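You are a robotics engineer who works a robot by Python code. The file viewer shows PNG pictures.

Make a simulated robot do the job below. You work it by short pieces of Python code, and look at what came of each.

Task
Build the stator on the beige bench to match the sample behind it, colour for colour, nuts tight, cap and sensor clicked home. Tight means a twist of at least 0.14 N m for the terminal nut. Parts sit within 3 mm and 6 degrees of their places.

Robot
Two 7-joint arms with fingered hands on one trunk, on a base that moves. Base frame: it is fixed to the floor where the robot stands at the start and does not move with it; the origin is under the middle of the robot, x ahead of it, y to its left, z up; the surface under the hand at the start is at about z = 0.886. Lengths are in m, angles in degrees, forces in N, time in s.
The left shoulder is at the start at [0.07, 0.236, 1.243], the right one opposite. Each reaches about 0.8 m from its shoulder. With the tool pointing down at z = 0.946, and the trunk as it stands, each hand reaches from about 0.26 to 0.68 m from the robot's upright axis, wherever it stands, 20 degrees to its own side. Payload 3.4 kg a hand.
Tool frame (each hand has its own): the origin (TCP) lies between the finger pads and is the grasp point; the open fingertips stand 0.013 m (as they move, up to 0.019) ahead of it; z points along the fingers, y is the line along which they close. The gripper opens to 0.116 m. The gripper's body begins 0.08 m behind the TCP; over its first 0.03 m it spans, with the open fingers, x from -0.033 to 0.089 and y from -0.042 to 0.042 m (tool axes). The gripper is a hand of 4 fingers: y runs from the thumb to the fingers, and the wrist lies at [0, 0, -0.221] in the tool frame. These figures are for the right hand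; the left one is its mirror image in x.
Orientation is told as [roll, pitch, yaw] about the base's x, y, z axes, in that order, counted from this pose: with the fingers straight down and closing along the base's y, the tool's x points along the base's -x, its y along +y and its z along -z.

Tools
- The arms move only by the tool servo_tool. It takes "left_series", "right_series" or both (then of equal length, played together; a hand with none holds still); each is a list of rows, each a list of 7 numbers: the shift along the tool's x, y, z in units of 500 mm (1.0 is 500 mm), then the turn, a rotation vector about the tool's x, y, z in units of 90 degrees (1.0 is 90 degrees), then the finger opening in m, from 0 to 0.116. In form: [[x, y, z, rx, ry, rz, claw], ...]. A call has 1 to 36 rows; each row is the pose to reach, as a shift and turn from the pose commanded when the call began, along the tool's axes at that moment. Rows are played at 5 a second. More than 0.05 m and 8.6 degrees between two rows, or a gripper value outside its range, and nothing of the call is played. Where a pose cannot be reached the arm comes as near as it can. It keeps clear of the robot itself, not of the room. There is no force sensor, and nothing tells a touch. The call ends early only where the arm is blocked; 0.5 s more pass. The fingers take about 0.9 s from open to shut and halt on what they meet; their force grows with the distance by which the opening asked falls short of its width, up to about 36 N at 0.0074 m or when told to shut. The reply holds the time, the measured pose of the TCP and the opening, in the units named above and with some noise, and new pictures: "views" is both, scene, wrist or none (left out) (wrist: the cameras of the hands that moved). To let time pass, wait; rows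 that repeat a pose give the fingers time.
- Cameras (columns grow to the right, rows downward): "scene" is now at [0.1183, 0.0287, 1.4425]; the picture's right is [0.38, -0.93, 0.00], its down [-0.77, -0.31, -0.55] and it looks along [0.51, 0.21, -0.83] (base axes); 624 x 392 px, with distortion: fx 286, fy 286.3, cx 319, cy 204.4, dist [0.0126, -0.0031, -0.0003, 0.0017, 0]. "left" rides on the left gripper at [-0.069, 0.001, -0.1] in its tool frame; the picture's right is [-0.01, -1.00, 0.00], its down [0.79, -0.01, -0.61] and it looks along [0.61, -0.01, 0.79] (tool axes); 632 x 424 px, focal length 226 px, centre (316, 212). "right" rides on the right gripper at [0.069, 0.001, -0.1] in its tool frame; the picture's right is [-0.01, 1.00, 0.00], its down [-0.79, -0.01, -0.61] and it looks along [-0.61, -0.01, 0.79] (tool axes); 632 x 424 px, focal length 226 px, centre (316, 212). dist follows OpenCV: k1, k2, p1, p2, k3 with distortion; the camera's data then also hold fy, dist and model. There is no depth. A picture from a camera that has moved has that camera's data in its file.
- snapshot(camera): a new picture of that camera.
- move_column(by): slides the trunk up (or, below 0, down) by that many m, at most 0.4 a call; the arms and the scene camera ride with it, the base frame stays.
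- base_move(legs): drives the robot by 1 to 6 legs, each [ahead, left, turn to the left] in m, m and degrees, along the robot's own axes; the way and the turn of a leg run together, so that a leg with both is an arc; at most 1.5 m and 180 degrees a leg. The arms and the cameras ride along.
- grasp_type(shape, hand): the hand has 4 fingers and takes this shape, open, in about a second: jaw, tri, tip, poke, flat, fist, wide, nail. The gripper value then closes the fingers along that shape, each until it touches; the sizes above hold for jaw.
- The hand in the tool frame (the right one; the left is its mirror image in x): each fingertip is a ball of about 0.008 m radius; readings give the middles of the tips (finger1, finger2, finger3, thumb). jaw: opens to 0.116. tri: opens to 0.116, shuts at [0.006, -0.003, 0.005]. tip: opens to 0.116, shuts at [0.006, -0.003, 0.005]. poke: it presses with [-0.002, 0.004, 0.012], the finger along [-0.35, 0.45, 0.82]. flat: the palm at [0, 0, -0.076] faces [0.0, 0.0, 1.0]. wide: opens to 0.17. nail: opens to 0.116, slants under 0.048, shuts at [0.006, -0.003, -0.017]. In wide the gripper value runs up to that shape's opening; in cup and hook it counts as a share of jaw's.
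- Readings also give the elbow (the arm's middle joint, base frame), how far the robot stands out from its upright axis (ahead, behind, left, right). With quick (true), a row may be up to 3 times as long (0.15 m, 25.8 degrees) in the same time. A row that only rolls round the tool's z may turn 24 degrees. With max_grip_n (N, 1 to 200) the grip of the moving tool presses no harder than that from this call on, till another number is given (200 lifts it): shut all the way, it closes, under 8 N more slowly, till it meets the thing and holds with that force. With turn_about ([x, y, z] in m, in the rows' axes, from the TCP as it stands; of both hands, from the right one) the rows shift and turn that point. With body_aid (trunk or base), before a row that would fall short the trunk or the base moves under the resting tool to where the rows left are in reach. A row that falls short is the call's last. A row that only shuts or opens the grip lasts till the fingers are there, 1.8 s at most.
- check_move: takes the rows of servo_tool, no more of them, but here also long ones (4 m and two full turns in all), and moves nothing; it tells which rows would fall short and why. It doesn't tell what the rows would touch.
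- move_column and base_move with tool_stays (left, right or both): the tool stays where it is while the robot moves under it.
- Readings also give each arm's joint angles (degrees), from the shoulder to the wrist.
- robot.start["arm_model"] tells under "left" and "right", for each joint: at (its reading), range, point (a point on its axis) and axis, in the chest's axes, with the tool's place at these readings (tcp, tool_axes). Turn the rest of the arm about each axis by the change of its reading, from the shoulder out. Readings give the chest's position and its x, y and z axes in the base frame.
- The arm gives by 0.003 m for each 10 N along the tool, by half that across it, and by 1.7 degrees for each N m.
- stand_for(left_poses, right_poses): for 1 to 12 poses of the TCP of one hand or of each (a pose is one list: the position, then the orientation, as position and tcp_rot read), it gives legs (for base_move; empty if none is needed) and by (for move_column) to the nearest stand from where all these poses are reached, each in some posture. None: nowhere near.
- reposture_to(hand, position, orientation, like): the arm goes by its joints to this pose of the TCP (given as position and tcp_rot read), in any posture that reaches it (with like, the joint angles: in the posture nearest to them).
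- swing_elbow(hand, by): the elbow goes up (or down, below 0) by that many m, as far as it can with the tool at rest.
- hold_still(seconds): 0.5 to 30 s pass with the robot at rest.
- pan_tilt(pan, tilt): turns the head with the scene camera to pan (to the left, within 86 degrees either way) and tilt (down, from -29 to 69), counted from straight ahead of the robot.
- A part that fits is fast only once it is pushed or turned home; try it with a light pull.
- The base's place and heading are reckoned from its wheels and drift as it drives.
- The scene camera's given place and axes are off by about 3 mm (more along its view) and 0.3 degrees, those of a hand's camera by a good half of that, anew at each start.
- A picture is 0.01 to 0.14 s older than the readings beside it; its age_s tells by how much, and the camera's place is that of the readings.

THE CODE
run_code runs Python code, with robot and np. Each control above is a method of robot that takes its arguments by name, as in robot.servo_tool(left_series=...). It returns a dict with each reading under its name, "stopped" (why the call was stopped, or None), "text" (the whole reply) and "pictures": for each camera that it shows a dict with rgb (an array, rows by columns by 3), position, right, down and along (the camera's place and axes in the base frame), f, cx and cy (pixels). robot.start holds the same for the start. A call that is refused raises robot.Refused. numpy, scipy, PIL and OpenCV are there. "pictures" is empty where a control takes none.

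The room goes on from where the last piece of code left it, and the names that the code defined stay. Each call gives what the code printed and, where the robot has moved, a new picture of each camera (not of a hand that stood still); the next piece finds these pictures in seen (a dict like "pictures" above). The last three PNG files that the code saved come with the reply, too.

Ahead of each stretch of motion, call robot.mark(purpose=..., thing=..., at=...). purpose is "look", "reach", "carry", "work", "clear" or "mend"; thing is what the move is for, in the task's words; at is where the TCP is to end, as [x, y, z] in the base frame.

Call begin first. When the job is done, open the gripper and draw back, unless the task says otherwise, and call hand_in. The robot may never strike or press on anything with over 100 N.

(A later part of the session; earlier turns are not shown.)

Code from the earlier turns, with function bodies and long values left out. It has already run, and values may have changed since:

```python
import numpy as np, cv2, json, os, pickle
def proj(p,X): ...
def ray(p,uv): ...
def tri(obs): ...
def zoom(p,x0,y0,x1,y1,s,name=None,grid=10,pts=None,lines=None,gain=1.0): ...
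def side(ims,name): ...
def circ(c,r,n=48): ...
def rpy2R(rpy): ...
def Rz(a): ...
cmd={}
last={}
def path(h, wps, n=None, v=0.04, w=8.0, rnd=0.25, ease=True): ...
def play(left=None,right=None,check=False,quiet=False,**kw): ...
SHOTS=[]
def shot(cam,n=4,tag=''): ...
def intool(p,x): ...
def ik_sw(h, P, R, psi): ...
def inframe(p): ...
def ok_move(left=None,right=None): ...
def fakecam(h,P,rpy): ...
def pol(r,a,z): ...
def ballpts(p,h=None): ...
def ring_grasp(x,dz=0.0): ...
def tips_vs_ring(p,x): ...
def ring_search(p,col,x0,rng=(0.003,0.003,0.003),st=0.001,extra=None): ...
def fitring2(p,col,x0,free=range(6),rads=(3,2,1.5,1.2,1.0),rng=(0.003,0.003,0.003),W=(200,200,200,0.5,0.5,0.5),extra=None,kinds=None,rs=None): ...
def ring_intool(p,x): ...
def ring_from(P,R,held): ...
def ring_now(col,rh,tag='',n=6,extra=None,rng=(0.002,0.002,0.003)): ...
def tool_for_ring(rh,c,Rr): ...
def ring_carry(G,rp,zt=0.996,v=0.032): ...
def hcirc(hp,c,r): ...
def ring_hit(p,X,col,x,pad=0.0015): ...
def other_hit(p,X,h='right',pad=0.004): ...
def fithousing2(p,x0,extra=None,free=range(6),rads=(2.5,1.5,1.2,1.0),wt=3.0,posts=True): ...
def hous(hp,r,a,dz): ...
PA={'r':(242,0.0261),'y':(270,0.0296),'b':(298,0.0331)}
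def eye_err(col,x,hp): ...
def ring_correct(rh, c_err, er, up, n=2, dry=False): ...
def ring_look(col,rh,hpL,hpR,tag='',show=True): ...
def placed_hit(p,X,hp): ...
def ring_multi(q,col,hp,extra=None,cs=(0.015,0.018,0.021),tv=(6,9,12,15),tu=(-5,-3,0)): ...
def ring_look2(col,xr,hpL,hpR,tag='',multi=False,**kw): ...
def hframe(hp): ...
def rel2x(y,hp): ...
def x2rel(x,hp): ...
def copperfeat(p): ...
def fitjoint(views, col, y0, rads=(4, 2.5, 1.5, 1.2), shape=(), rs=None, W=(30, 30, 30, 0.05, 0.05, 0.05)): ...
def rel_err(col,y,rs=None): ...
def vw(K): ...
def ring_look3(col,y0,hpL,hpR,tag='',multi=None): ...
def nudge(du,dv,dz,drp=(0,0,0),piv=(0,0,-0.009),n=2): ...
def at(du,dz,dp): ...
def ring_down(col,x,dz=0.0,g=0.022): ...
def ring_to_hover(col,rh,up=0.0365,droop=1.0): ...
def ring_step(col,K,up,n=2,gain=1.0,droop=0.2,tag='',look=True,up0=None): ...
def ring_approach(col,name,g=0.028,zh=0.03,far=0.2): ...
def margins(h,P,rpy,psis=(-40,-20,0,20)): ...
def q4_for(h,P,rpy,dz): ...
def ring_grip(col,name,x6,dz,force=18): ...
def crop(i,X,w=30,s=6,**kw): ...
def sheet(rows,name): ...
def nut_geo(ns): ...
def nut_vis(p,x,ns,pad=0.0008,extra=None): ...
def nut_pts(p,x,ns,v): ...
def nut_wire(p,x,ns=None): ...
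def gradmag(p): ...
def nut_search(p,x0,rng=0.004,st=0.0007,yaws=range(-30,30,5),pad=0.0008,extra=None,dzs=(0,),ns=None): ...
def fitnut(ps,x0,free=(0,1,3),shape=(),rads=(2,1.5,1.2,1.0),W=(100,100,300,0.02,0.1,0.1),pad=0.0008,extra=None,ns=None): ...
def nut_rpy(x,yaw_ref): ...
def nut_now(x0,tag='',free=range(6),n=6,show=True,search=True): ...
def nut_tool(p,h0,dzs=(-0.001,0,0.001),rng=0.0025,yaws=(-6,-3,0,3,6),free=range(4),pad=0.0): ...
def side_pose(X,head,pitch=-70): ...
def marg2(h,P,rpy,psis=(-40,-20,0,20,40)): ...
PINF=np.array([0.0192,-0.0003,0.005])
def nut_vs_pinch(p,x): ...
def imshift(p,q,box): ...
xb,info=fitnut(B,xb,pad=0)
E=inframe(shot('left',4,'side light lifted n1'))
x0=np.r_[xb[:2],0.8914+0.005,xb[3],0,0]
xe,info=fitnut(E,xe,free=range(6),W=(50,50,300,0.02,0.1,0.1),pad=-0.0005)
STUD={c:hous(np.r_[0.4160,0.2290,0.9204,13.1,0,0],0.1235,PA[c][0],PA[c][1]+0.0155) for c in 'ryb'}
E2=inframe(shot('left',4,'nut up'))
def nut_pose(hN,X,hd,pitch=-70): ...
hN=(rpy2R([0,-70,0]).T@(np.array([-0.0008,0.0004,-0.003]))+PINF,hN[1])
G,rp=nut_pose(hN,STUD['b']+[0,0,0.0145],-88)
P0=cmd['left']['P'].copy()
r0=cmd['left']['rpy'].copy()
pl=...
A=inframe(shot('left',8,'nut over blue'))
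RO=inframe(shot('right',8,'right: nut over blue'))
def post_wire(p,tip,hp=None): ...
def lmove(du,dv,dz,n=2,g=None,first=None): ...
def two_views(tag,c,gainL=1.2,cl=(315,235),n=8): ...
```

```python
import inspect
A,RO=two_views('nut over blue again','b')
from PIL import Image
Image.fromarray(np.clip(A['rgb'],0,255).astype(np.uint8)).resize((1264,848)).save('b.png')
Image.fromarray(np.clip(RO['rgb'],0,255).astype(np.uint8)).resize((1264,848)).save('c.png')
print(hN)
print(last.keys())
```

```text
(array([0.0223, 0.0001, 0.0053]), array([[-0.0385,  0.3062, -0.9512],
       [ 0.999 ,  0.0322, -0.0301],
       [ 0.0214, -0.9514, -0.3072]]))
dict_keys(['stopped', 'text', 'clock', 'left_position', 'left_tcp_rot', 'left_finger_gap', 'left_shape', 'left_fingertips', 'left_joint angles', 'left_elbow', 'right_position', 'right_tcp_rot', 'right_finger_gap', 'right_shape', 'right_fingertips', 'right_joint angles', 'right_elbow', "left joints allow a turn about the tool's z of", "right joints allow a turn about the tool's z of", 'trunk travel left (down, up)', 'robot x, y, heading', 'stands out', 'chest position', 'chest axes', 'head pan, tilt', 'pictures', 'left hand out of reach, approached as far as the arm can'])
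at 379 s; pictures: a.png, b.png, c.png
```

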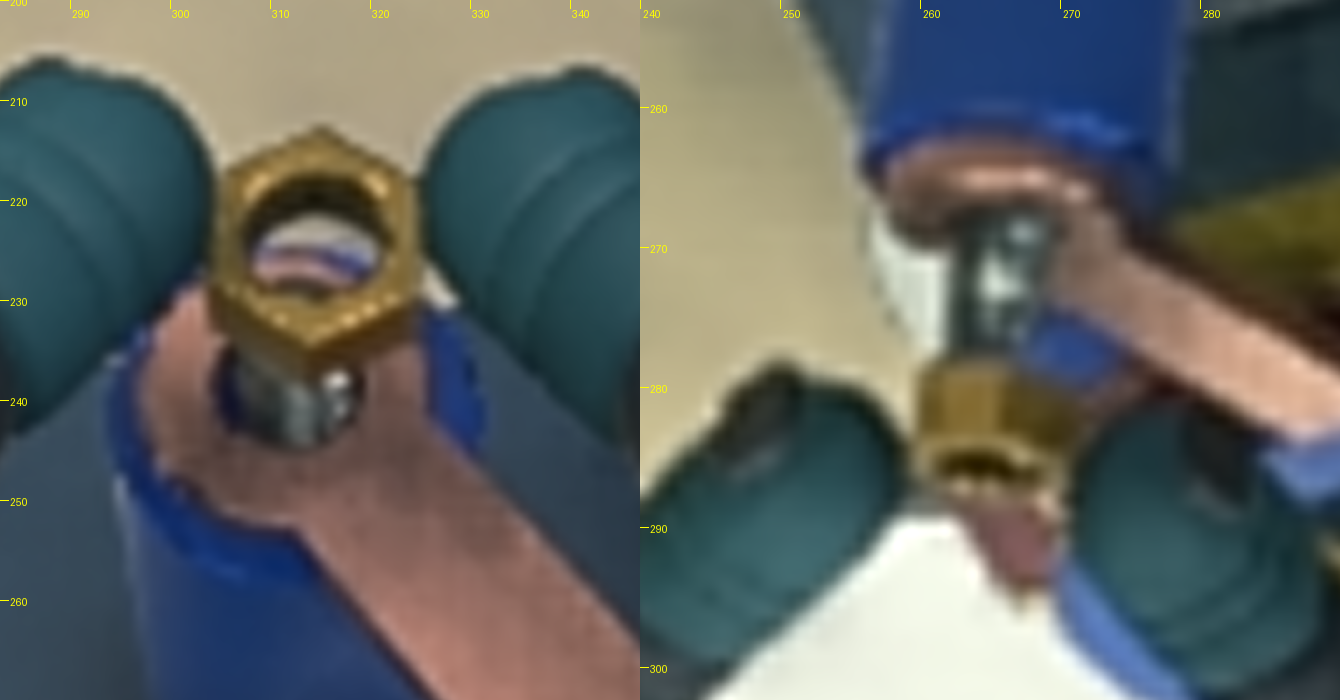

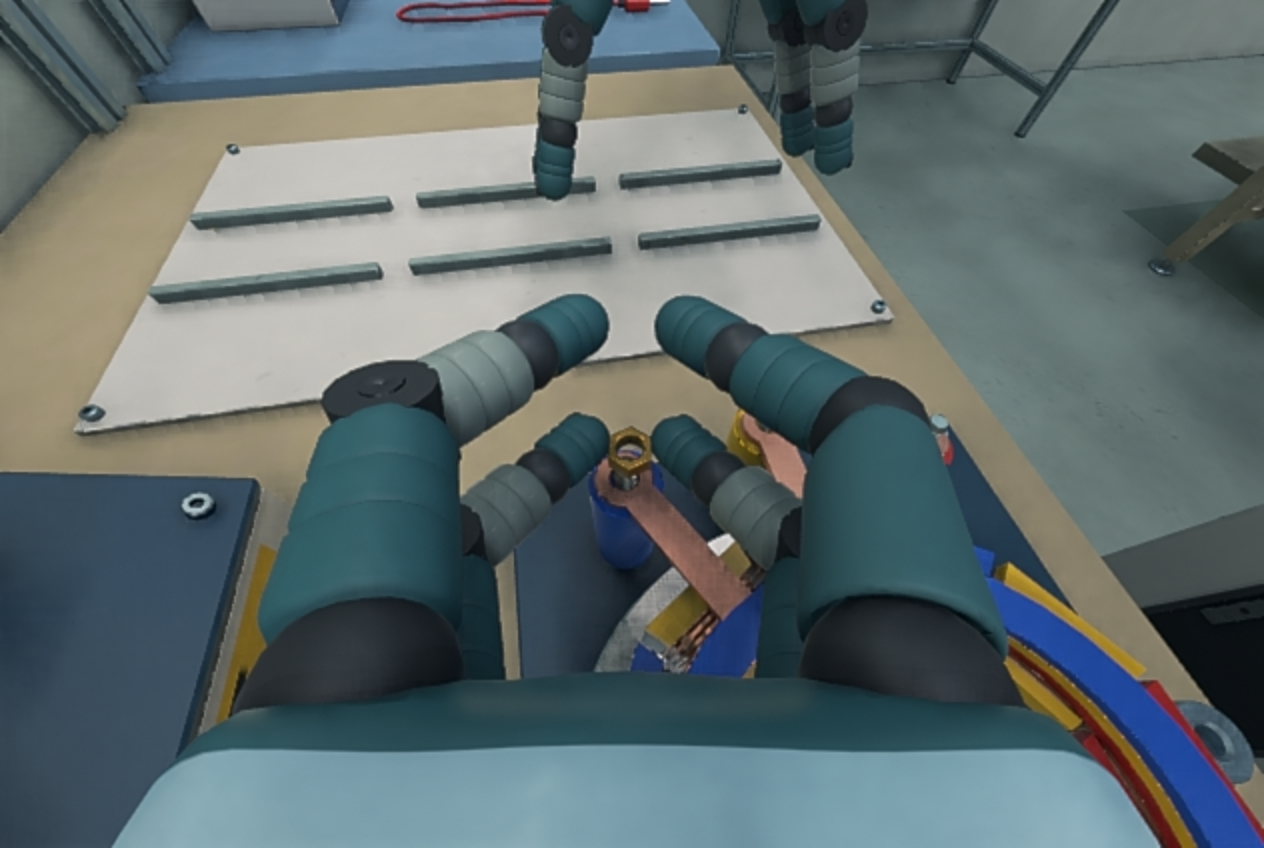

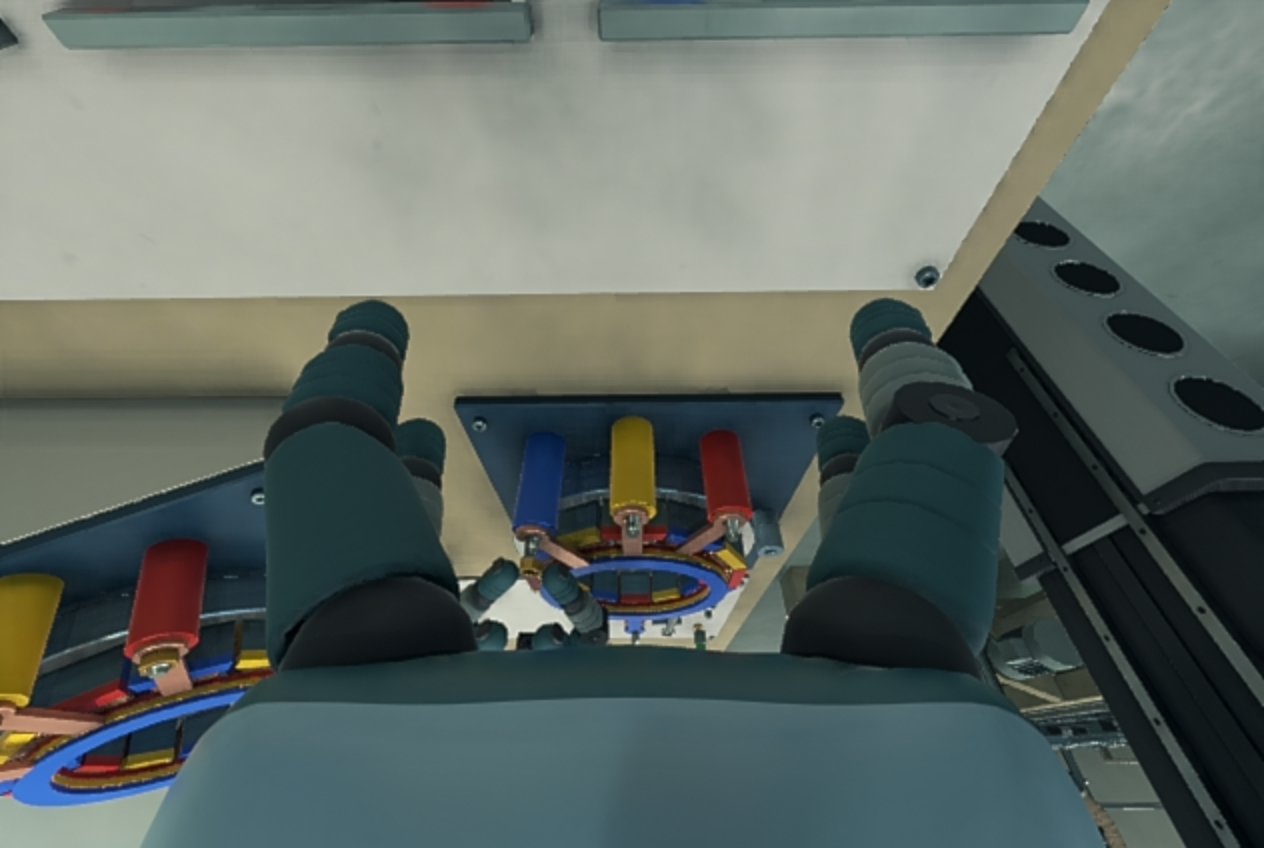

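```python
robot.mark(purpose='carry',thing='terminal nut',at=[0.497,0.134,0.993])
r=lmove(0.0008,0,-0.0015,n=2,first=0.0)
A,RO=two_views('nut over blue 2','b')
```

```text
left t 379.8 pos [0.4974, 0.1341, 0.9956] rot [-0.9, -70.0, -87.3] gap 0.0115 | cmd [0.4969 0.1339 0.9968] [  0. -70. -88.] q [46.3, 19.0, -76.2, 76.5, 123.3, -44.1, 4.5] chestz 1.3307
at 380 s; pictures: scene, a.png
```

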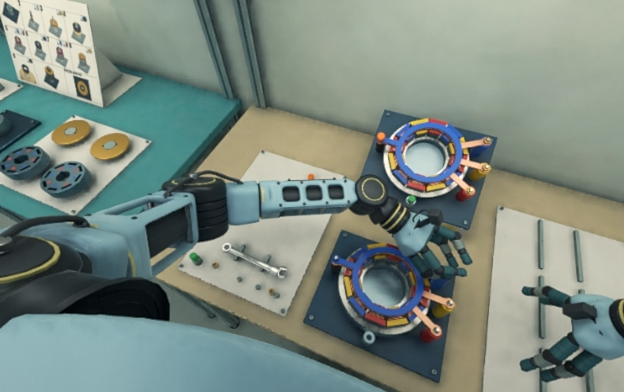

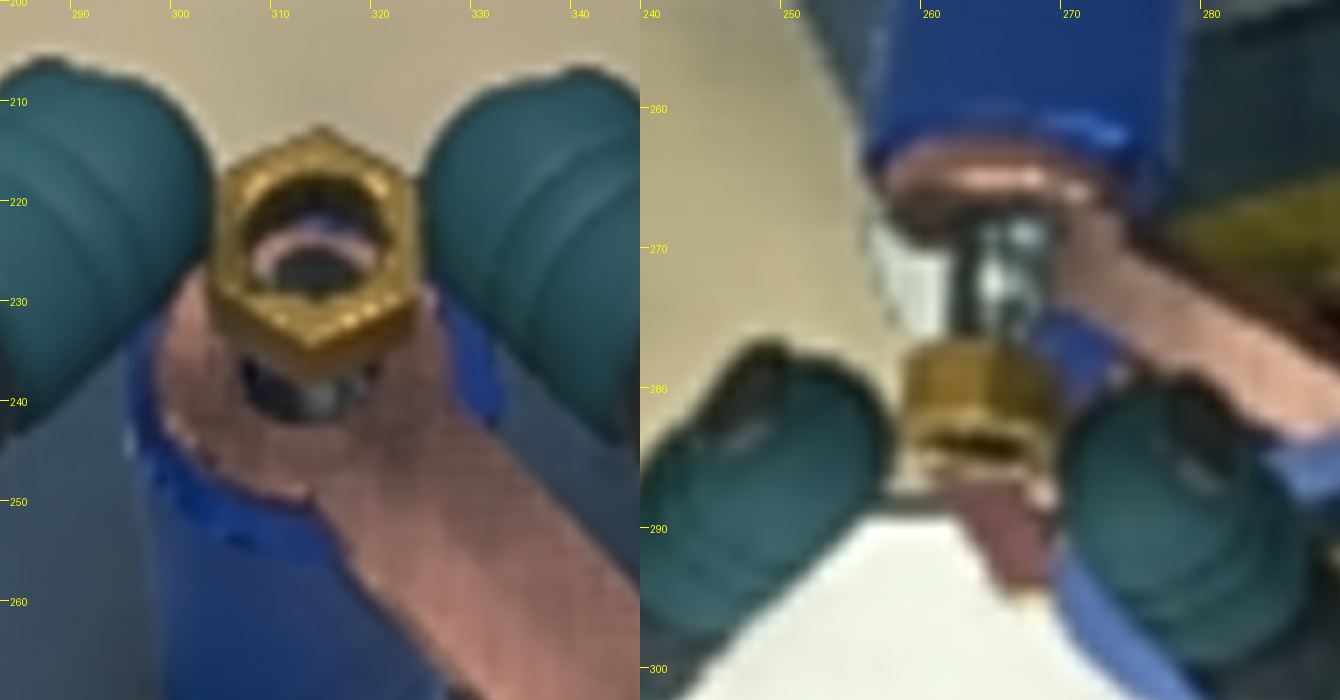

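```python
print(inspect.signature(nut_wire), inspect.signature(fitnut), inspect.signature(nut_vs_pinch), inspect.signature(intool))
Pm=np.array(last['left_position']); Rm=rpy2R(last['left_tcp_rot'])
Xn=Pm+Rm@hN[0]; print('nut ref',Xn,'axis',Rm@hN[1][:,2], 'stud',STUD['b'])
for p in (A,RO):
    d=STUD['b']-np.array(p['position']); print(np.linalg.norm(d), np.degrees(np.arcsin(-d[2]/np.linalg.norm(d))), proj(p,STUD['b']), proj(p,Xn), proj(p,Xn-[0,0,0.0065]))
uv=proj(RO,STUD['b'])[0]
side([zoom(A,283,200,347,270,10,grid=10,gain=1.2,lines=post_wire(A,STUD['b'])+[proj(A,circ(Xn,0.00445))]),zoom(RO,uv[0]-25,uv[1]-25,uv[0]+25,uv[1]+25,14,grid=10,gain=1.2,lines=post_wire(RO,STUD['b'])+[proj(RO,circ(Xn,0.00445))])],'a.png')
```

```text
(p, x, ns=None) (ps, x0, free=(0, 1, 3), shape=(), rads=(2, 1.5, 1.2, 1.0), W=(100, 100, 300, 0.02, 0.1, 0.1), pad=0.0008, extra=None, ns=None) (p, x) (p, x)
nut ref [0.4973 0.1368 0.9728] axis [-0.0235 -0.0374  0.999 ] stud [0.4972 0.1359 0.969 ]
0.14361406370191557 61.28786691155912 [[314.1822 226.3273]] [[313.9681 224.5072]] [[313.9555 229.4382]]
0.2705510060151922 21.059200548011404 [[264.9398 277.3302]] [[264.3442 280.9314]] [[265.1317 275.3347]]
at 380 s; pictures: a.png
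```

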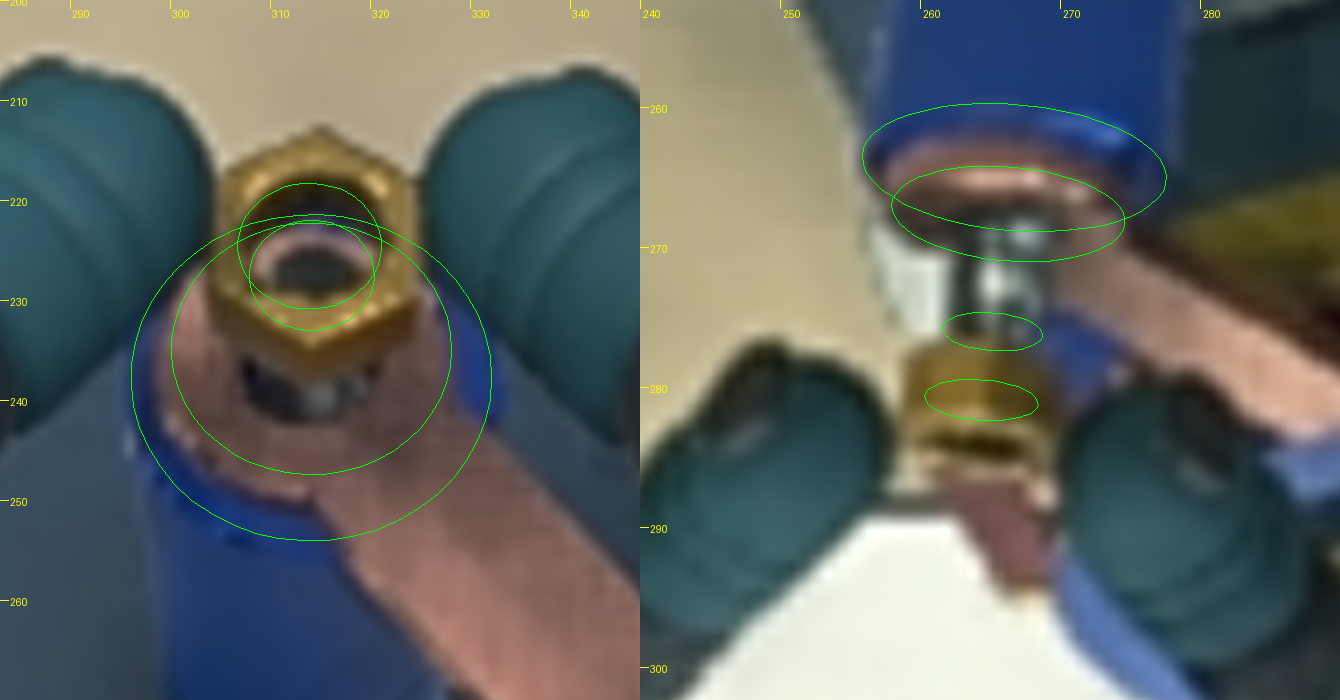

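```python
ims=[]
for c in 'yr':
    uv=proj(RO,STUD[c])[0]
    ims.append(zoom(RO,uv[0]-22,uv[1]-28,uv[0]+22,uv[1]+16,15,grid=10,gain=1.2,lines=post_wire(RO,STUD[c])))
side(ims,'a.png')
ims=[]
for c in 'yr':
    uv=proj(RO,STUD[c])[0]
    ims.append(zoom(RO,uv[0]-22,uv[1]-28,uv[0]+22,uv[1]+16,15,grid=10,gain=1.2))
side(ims,'b.png')
print(len(SHOTS)); 
for i in range(len(SHOTS)-14,len(SHOTS)): print(i,SHOTS[i].get('tag'),np.round(SHOTS[i]['position'],4))
```

```text
201
187 side open n1 [0.4008 0.5615 1.0185]
188 side low n1 b [0.4068 0.5644 1.011 ]
189 side light n1 [0.407  0.5646 1.0108]
190 side light n1 b [0.4076 0.5646 1.0125]
191 side light lifted n1 [0.4082 0.5637 1.0171]
192 nut up [0.4185 0.525  1.0966]
193 nut over blue [0.496  0.2026 1.1058]
194 right: nut over blue [ 0.4966 -0.1145  1.0658]
195 nut near blue [0.4941 0.2032 1.0971]
196 right: nut near blue [ 0.4965 -0.1144  1.0658]
197 nut over blue again [0.4941 0.2032 1.0971]
198 right: nut over blue again [ 0.4965 -0.1144  1.0658]
199 nut over blue 2 [0.4956 0.205  1.0955]
200 right: nut over blue 2 [ 0.4966 -0.1144  1.0658]
at 380 s; pictures: a.png, b.png
```

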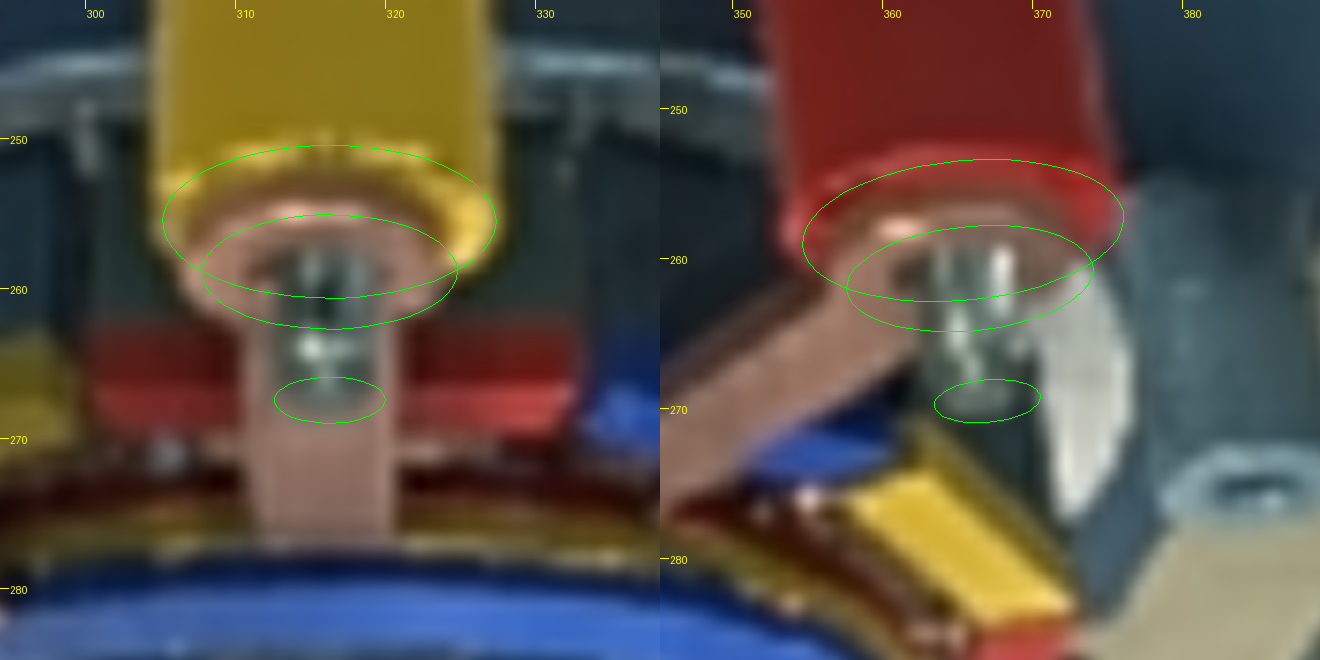

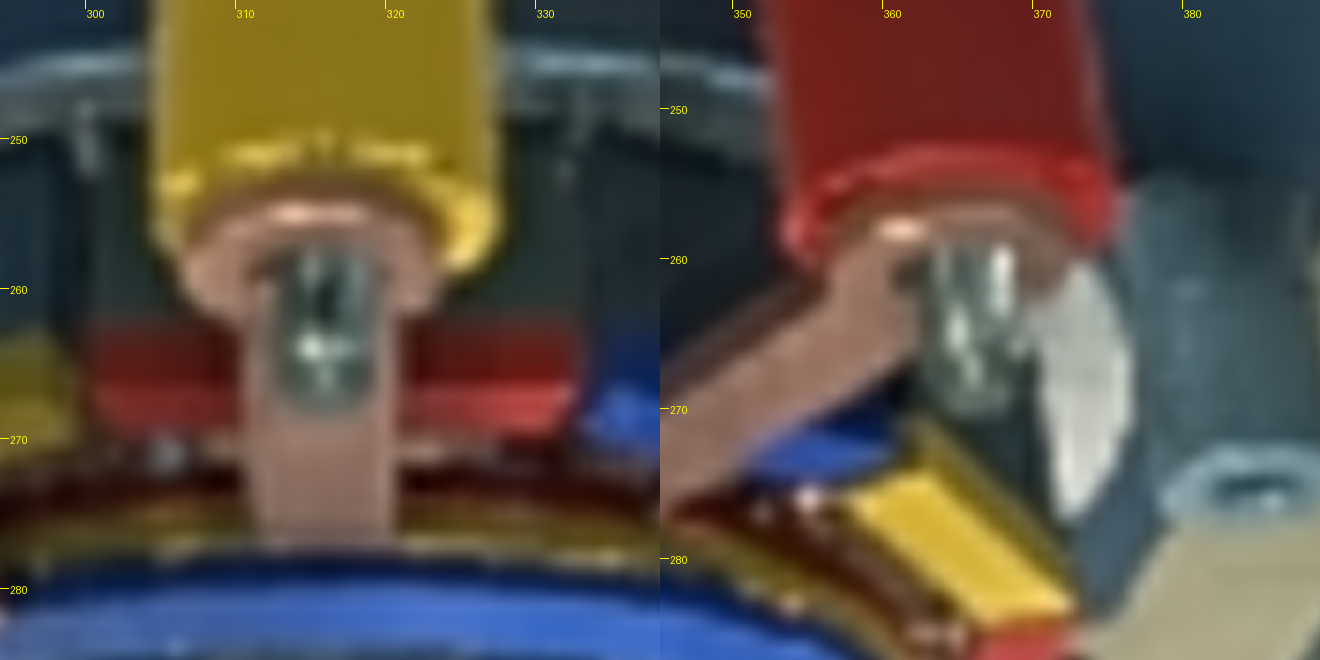

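```python
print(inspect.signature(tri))
def tri2(ps,uvs):
    M=np.zeros((3,3)); b=np.zeros(3)
    for p,uv in zip(ps,uvs):
        d=np.ravel(ray(p,*uv)) if len(inspect.signature(ray).parameters)>2 else np.ravel(ray(p,uv)); d=d/np.linalg.norm(d); Q=np.eye(3)-np.outer(d,d); M+=Q; b+=Q@np.array(p['position'])
    return np.linalg.solve(M,b)
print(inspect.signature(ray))
try:
    N=tri2([A,RO],[(314.6,223.4),(264.2,284.3)]); Pp=tri2([A,RO],[(314.5,237.6),(266.9,264.5)])
    print(N,Pp,Rz(-13.1)@(N-Pp)*1000)
except Exception as e: print(e)
```

```text
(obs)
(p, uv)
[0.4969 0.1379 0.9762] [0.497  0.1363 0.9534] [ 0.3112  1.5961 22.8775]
at 380 s; pictures: none, as the robot has not moved
```

```python
r=lmove(0.0,-0.0012,-0.002,n=2,first=0.0)
A,RO=two_views('nut on blue tip','b')
```

```text
left t 380.5 pos [0.4976, 0.1334, 0.9948] rot [-0.8, -69.9, -87.4] gap 0.0115 | cmd [0.4972 0.1328 0.9948] [  0. -70. -88.] q [46.1, 18.8, -76.1, 76.2, 123.3, -44.2, 4.2] chestz 1.3307
at 381 s; pictures: scene, a.png
```

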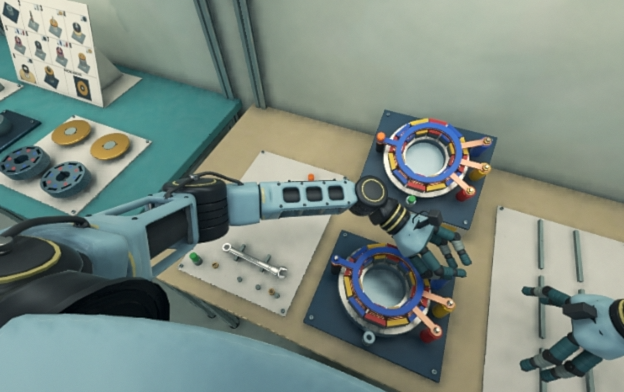

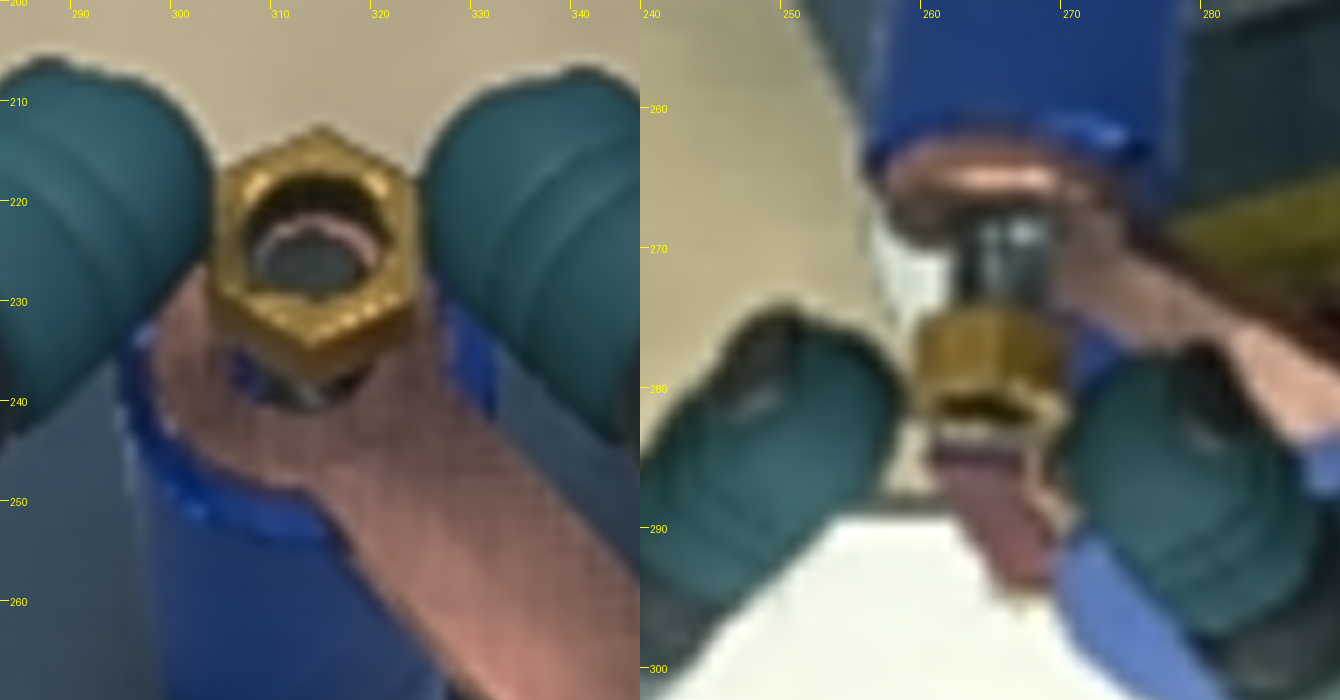

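```python
r=lmove(0.0001,-0.0004,-0.002,n=2)
A,RO=two_views('nut on blue tip 2','b')
```

```text
left t 381.2 pos [0.4972, 0.1325, 0.9929] rot [-0.8, -69.9, -87.4] gap 0.0115 | cmd [0.4974 0.1324 0.9928] [  0. -70. -88.] q [46.0, 18.6, -76.1, 75.9, 123.2, -44.2, 4.0] chestz 1.3307
at 381 s; pictures: scene, a.png
```

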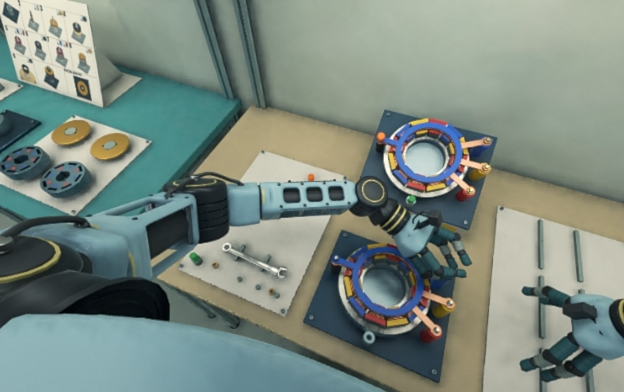

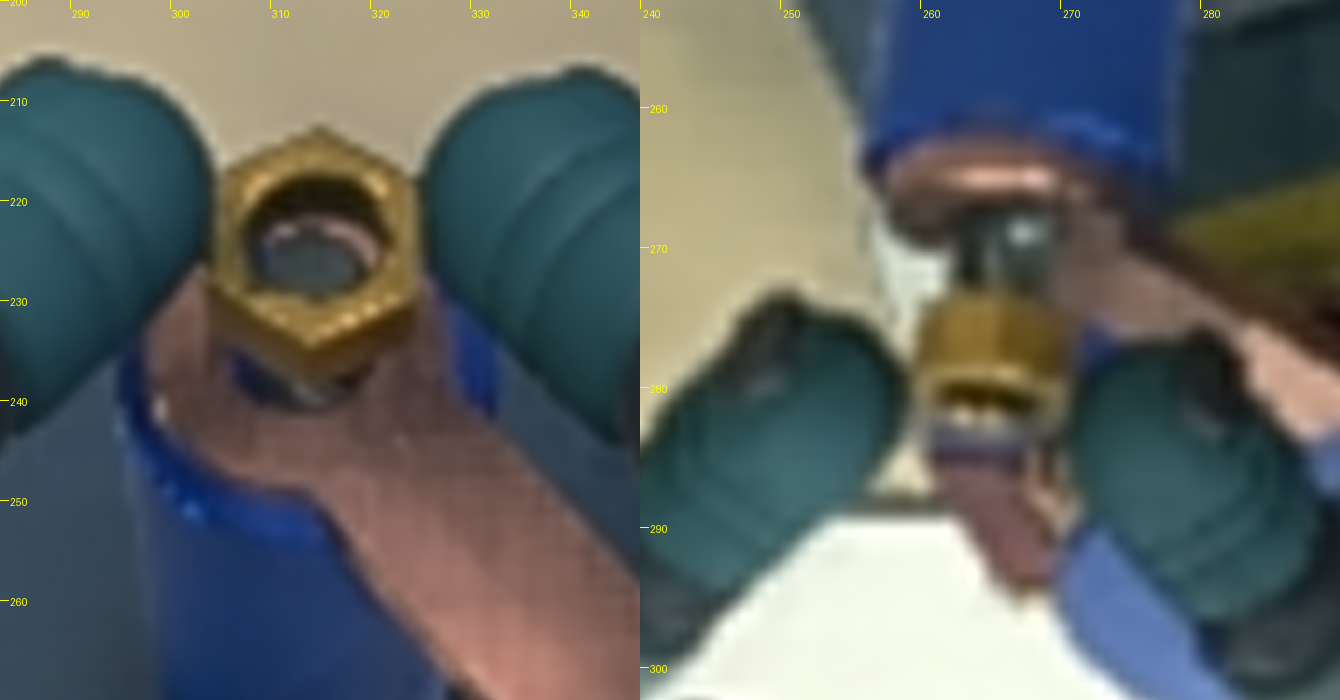

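```python
Aprev,Rprev=A,RO
r=lmove(0.0002,0,-0.002,n=2)
A,RO=two_views('nut on blue tip 3','b')
print(imshift(Aprev,A,(305,212,325,238)), imshift(Rprev,RO,(245,272,285,295)))
```

```text
left t 381.9 pos [0.4989, 0.1325, 0.9917] rot [-0.8, -70.0, -87.6] gap 0.0115 | cmd [0.4976 0.1324 0.9908] [  0. -70. -88.] q [45.9, 18.2, -76.0, 75.3, 123.3, -44.5, 3.5] chestz 1.3307  
(array([0.31, 0.1 ], dtype=float32), 0.948) (array([-0.52, -0.88], dtype=float32), 0.915)
at 382 s; pictures: scene, a.png
```

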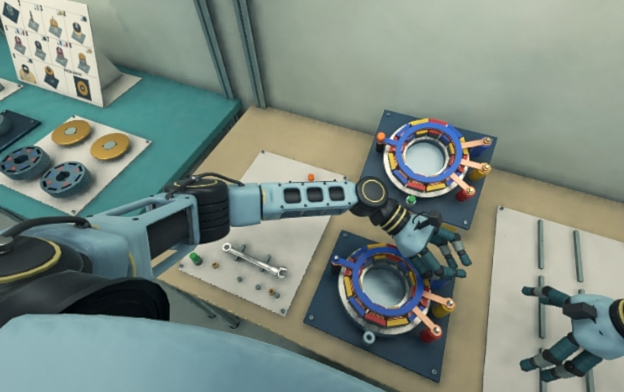

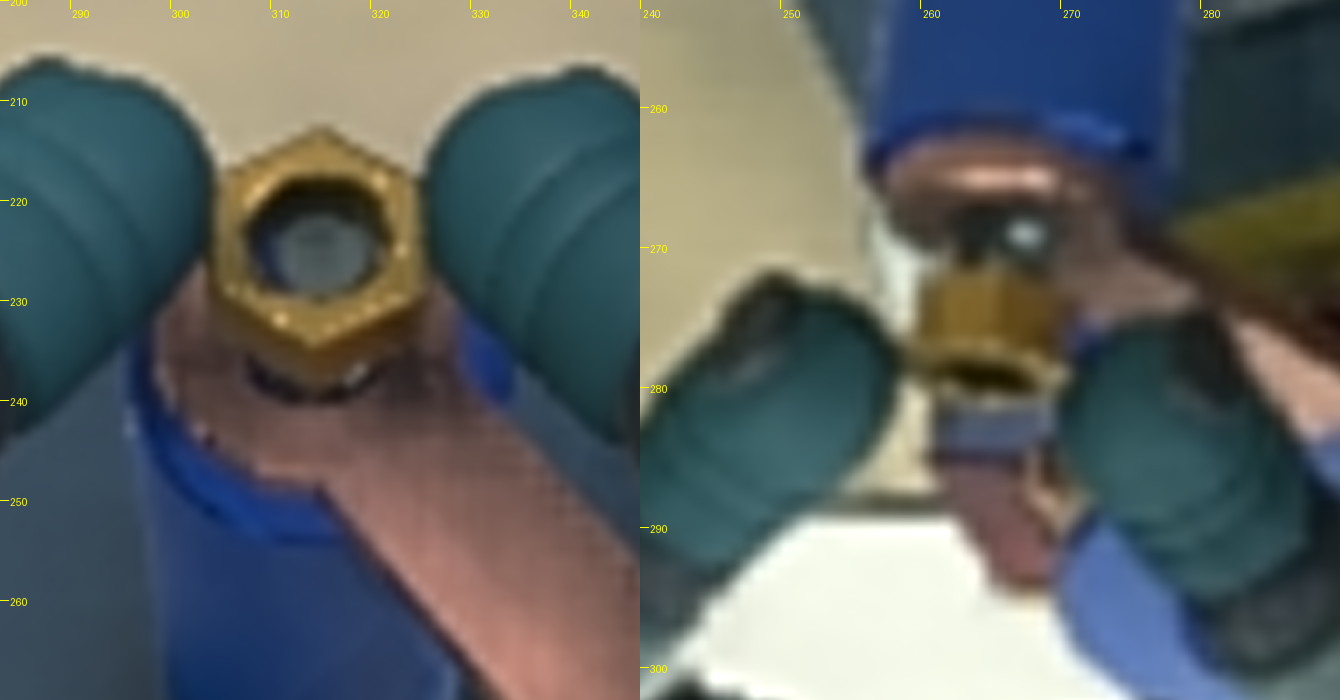

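```python
Aprev,Rprev=A,RO
r=lmove(-0.0002,0,-0.002,n=2)
A,RO=two_views('nut on blue tip 4','b')
print(imshift(Aprev,A,(305,212,325,238)), imshift(Rprev,RO,(245,272,258,295)), imshift(Rprev,RO,(259,270,271,282)))
```

```text
left t 382.8 pos [0.4982, 0.1326, 0.9885] rot [-0.8, -69.8, -87.5] gap 0.0114 | cmd [0.4974 0.1324 0.9888] [  0. -70. -88.] q [45.5, 17.8, -75.9, 74.4, 123.4, -44.7, 3.0] chestz 1.3307  
(array([ 0.99, -1.38], dtype=float32), 0.888) (array([-3.41,  0.18], dtype=float32), 0.897) (array([ 0.12, -1.31], dtype=float32), 0.79)
at 383 s; pictures: scene, left, a.png
```

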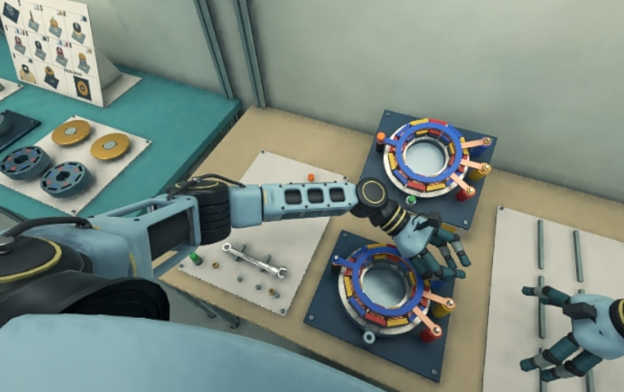

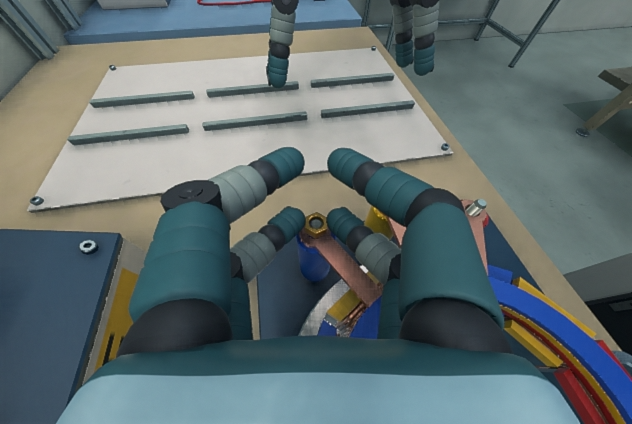

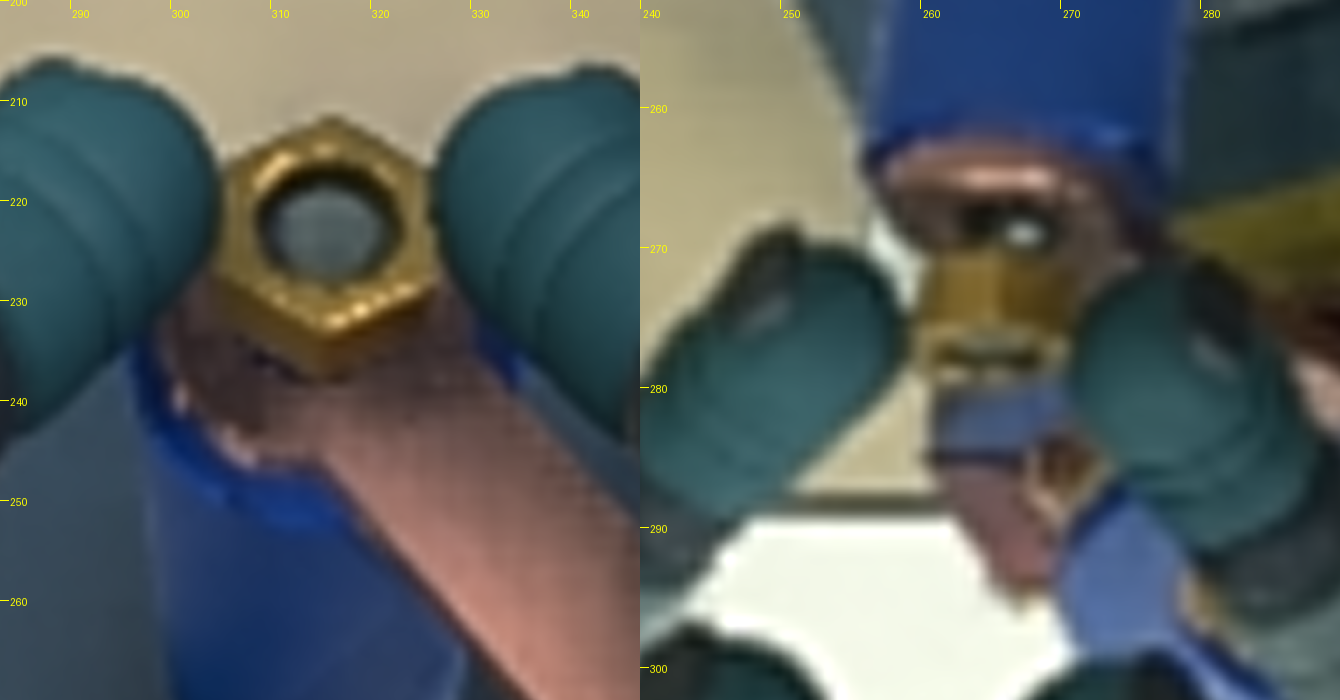

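```python
print(last["left joints allow a turn about the tool's z of"], last['left_joint angles'])
print([ (j['range']) for j in robot.start['arm_model']['left']['joints']] if 'joints' in robot.start['arm_model']['left'] else robot.start['arm_model']['left'])
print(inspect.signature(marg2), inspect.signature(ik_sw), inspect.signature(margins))
c=cmd['left']; XB=c['P']+rpy2R(c['rpy'])@PINF; print('pinch cmd',XB)
for pitch in (-5,-10,-15):
    print('pitch',pitch)
    for yaw in range(32,-349,-30):
        P,rp=side_pose(XB,yaw,pitch)
        print(yaw, marg2('left',P,rp))
```

```text
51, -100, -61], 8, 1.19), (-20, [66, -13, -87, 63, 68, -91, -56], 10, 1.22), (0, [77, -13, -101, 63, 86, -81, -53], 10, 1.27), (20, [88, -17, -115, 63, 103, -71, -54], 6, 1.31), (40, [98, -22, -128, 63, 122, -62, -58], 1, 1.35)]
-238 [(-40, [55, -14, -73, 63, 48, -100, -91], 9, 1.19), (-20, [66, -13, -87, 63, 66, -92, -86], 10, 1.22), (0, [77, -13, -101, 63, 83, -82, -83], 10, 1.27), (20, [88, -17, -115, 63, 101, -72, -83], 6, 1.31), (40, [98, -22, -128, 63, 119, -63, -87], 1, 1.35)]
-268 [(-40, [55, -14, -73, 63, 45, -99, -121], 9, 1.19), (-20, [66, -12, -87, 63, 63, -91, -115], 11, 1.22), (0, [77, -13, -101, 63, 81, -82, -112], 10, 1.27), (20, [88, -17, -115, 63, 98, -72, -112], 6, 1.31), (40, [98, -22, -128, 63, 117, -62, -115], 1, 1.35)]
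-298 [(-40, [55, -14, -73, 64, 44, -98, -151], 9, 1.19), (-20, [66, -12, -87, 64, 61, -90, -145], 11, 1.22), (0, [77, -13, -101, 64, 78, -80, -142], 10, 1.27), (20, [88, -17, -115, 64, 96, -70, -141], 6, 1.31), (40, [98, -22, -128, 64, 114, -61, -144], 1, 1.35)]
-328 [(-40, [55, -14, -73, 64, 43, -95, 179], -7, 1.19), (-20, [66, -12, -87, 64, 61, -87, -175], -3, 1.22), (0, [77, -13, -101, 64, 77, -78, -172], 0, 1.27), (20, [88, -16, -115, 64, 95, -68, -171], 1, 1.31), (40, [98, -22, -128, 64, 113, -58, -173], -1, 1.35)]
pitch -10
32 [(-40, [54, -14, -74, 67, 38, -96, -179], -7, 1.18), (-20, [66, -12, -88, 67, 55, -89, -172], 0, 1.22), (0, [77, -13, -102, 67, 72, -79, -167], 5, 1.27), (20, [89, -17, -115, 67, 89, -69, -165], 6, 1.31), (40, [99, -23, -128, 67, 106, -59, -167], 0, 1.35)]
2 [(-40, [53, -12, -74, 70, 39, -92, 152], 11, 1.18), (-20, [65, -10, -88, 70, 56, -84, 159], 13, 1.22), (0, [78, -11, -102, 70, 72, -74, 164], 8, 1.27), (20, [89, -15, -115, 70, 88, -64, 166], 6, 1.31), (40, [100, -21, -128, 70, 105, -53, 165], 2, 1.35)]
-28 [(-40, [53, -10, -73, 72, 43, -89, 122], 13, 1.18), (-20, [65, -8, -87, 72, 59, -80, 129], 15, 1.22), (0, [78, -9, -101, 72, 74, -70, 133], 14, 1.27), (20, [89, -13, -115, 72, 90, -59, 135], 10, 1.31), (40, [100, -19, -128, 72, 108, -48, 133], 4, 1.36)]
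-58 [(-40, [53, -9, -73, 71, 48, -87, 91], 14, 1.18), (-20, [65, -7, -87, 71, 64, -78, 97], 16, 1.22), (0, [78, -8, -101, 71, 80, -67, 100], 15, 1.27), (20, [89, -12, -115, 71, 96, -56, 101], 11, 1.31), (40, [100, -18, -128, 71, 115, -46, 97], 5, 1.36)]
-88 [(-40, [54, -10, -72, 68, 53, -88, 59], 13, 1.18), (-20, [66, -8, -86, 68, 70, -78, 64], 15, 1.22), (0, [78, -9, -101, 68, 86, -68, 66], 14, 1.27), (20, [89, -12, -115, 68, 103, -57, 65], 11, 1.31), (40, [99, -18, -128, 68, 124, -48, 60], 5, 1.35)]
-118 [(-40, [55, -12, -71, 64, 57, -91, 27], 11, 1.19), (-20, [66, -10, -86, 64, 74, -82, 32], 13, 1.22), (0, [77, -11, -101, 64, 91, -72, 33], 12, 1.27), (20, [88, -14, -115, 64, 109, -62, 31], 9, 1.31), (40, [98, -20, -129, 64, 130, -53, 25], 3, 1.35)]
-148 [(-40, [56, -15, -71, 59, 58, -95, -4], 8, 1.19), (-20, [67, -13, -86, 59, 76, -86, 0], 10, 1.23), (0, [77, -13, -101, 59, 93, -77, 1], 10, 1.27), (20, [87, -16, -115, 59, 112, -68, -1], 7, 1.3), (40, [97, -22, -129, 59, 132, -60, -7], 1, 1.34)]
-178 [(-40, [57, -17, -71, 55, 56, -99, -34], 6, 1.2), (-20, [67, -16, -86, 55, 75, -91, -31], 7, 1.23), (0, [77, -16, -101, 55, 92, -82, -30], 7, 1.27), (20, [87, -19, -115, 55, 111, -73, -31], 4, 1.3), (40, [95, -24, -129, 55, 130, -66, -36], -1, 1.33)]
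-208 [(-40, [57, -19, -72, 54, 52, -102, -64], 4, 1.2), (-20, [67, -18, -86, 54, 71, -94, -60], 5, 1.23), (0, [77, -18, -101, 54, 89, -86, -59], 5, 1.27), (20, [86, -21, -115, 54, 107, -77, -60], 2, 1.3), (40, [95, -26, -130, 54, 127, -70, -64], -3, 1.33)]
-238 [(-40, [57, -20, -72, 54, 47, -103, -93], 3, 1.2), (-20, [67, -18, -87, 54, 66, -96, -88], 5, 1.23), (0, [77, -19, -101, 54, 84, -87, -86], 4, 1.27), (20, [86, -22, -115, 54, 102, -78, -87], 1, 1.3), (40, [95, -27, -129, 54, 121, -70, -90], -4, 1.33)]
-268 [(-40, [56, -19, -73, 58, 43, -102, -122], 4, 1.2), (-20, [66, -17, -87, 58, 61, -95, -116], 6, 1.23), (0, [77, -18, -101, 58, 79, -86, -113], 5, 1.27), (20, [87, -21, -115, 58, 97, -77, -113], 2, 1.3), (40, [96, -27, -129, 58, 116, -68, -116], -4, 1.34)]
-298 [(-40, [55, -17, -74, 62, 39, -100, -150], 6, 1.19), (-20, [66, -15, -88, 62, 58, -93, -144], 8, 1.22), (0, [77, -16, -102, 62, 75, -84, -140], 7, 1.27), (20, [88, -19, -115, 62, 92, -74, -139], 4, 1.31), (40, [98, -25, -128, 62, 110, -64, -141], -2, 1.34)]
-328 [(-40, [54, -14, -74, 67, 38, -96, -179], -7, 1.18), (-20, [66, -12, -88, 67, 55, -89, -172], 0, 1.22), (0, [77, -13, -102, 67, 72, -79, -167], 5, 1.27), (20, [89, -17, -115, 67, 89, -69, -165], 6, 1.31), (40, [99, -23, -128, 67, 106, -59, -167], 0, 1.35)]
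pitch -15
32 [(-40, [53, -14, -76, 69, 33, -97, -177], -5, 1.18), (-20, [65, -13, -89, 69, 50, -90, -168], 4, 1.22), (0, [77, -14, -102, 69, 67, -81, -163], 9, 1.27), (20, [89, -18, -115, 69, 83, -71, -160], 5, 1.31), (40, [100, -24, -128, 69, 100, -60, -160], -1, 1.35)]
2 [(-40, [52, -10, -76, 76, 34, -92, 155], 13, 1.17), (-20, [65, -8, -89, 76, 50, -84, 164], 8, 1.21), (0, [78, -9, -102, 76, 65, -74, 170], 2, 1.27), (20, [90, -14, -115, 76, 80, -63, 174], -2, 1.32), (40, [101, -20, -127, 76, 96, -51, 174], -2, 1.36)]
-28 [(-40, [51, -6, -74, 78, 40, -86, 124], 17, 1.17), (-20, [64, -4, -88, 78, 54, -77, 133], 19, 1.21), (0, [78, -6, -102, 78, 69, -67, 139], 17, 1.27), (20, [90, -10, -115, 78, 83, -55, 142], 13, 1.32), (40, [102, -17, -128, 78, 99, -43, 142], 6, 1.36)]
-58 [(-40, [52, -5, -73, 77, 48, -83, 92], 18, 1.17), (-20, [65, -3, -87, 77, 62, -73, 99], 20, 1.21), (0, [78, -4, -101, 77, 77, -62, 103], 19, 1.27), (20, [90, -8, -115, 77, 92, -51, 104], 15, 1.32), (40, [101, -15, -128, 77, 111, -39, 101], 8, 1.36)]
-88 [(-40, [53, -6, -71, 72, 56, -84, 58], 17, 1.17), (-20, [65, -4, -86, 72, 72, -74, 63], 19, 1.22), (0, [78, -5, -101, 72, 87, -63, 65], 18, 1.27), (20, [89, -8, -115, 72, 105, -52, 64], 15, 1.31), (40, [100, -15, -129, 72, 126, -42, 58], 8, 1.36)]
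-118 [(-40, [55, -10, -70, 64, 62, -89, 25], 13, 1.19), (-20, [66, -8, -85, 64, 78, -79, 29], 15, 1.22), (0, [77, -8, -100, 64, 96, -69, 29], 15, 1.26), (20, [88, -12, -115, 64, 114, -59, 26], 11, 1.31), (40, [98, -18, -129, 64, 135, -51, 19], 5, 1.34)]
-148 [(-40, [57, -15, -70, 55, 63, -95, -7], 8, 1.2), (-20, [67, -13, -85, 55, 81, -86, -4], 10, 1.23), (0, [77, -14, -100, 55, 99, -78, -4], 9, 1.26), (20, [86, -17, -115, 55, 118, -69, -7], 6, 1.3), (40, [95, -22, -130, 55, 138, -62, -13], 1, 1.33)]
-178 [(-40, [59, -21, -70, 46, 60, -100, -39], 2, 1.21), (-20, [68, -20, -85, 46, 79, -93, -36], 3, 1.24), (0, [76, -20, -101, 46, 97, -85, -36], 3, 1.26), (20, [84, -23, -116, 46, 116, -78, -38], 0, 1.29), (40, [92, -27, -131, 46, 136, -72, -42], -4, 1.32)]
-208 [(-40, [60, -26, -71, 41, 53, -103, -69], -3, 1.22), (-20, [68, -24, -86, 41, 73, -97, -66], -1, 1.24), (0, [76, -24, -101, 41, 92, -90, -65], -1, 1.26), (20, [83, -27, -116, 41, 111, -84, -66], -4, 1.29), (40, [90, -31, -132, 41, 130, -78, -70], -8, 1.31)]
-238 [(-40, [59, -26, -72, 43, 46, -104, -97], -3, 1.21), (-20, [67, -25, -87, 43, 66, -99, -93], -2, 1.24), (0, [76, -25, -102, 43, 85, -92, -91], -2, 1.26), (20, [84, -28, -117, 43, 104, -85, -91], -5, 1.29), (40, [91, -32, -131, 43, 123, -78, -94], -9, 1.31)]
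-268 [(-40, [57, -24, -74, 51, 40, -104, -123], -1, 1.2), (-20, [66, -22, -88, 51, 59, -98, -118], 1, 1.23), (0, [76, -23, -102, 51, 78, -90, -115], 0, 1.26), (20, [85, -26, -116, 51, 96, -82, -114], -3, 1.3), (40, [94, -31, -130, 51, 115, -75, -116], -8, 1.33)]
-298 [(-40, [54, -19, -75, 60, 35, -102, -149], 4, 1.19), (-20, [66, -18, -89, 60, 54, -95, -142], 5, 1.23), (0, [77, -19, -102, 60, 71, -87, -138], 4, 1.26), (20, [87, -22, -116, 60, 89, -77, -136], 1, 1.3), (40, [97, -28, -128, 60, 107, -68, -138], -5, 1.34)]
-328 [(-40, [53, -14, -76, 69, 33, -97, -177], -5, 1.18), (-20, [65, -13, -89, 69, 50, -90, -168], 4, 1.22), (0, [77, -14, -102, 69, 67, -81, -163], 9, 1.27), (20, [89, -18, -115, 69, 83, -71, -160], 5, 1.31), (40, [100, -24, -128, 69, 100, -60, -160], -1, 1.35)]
at 383 s; pictures: none, as the robot has not moved
```

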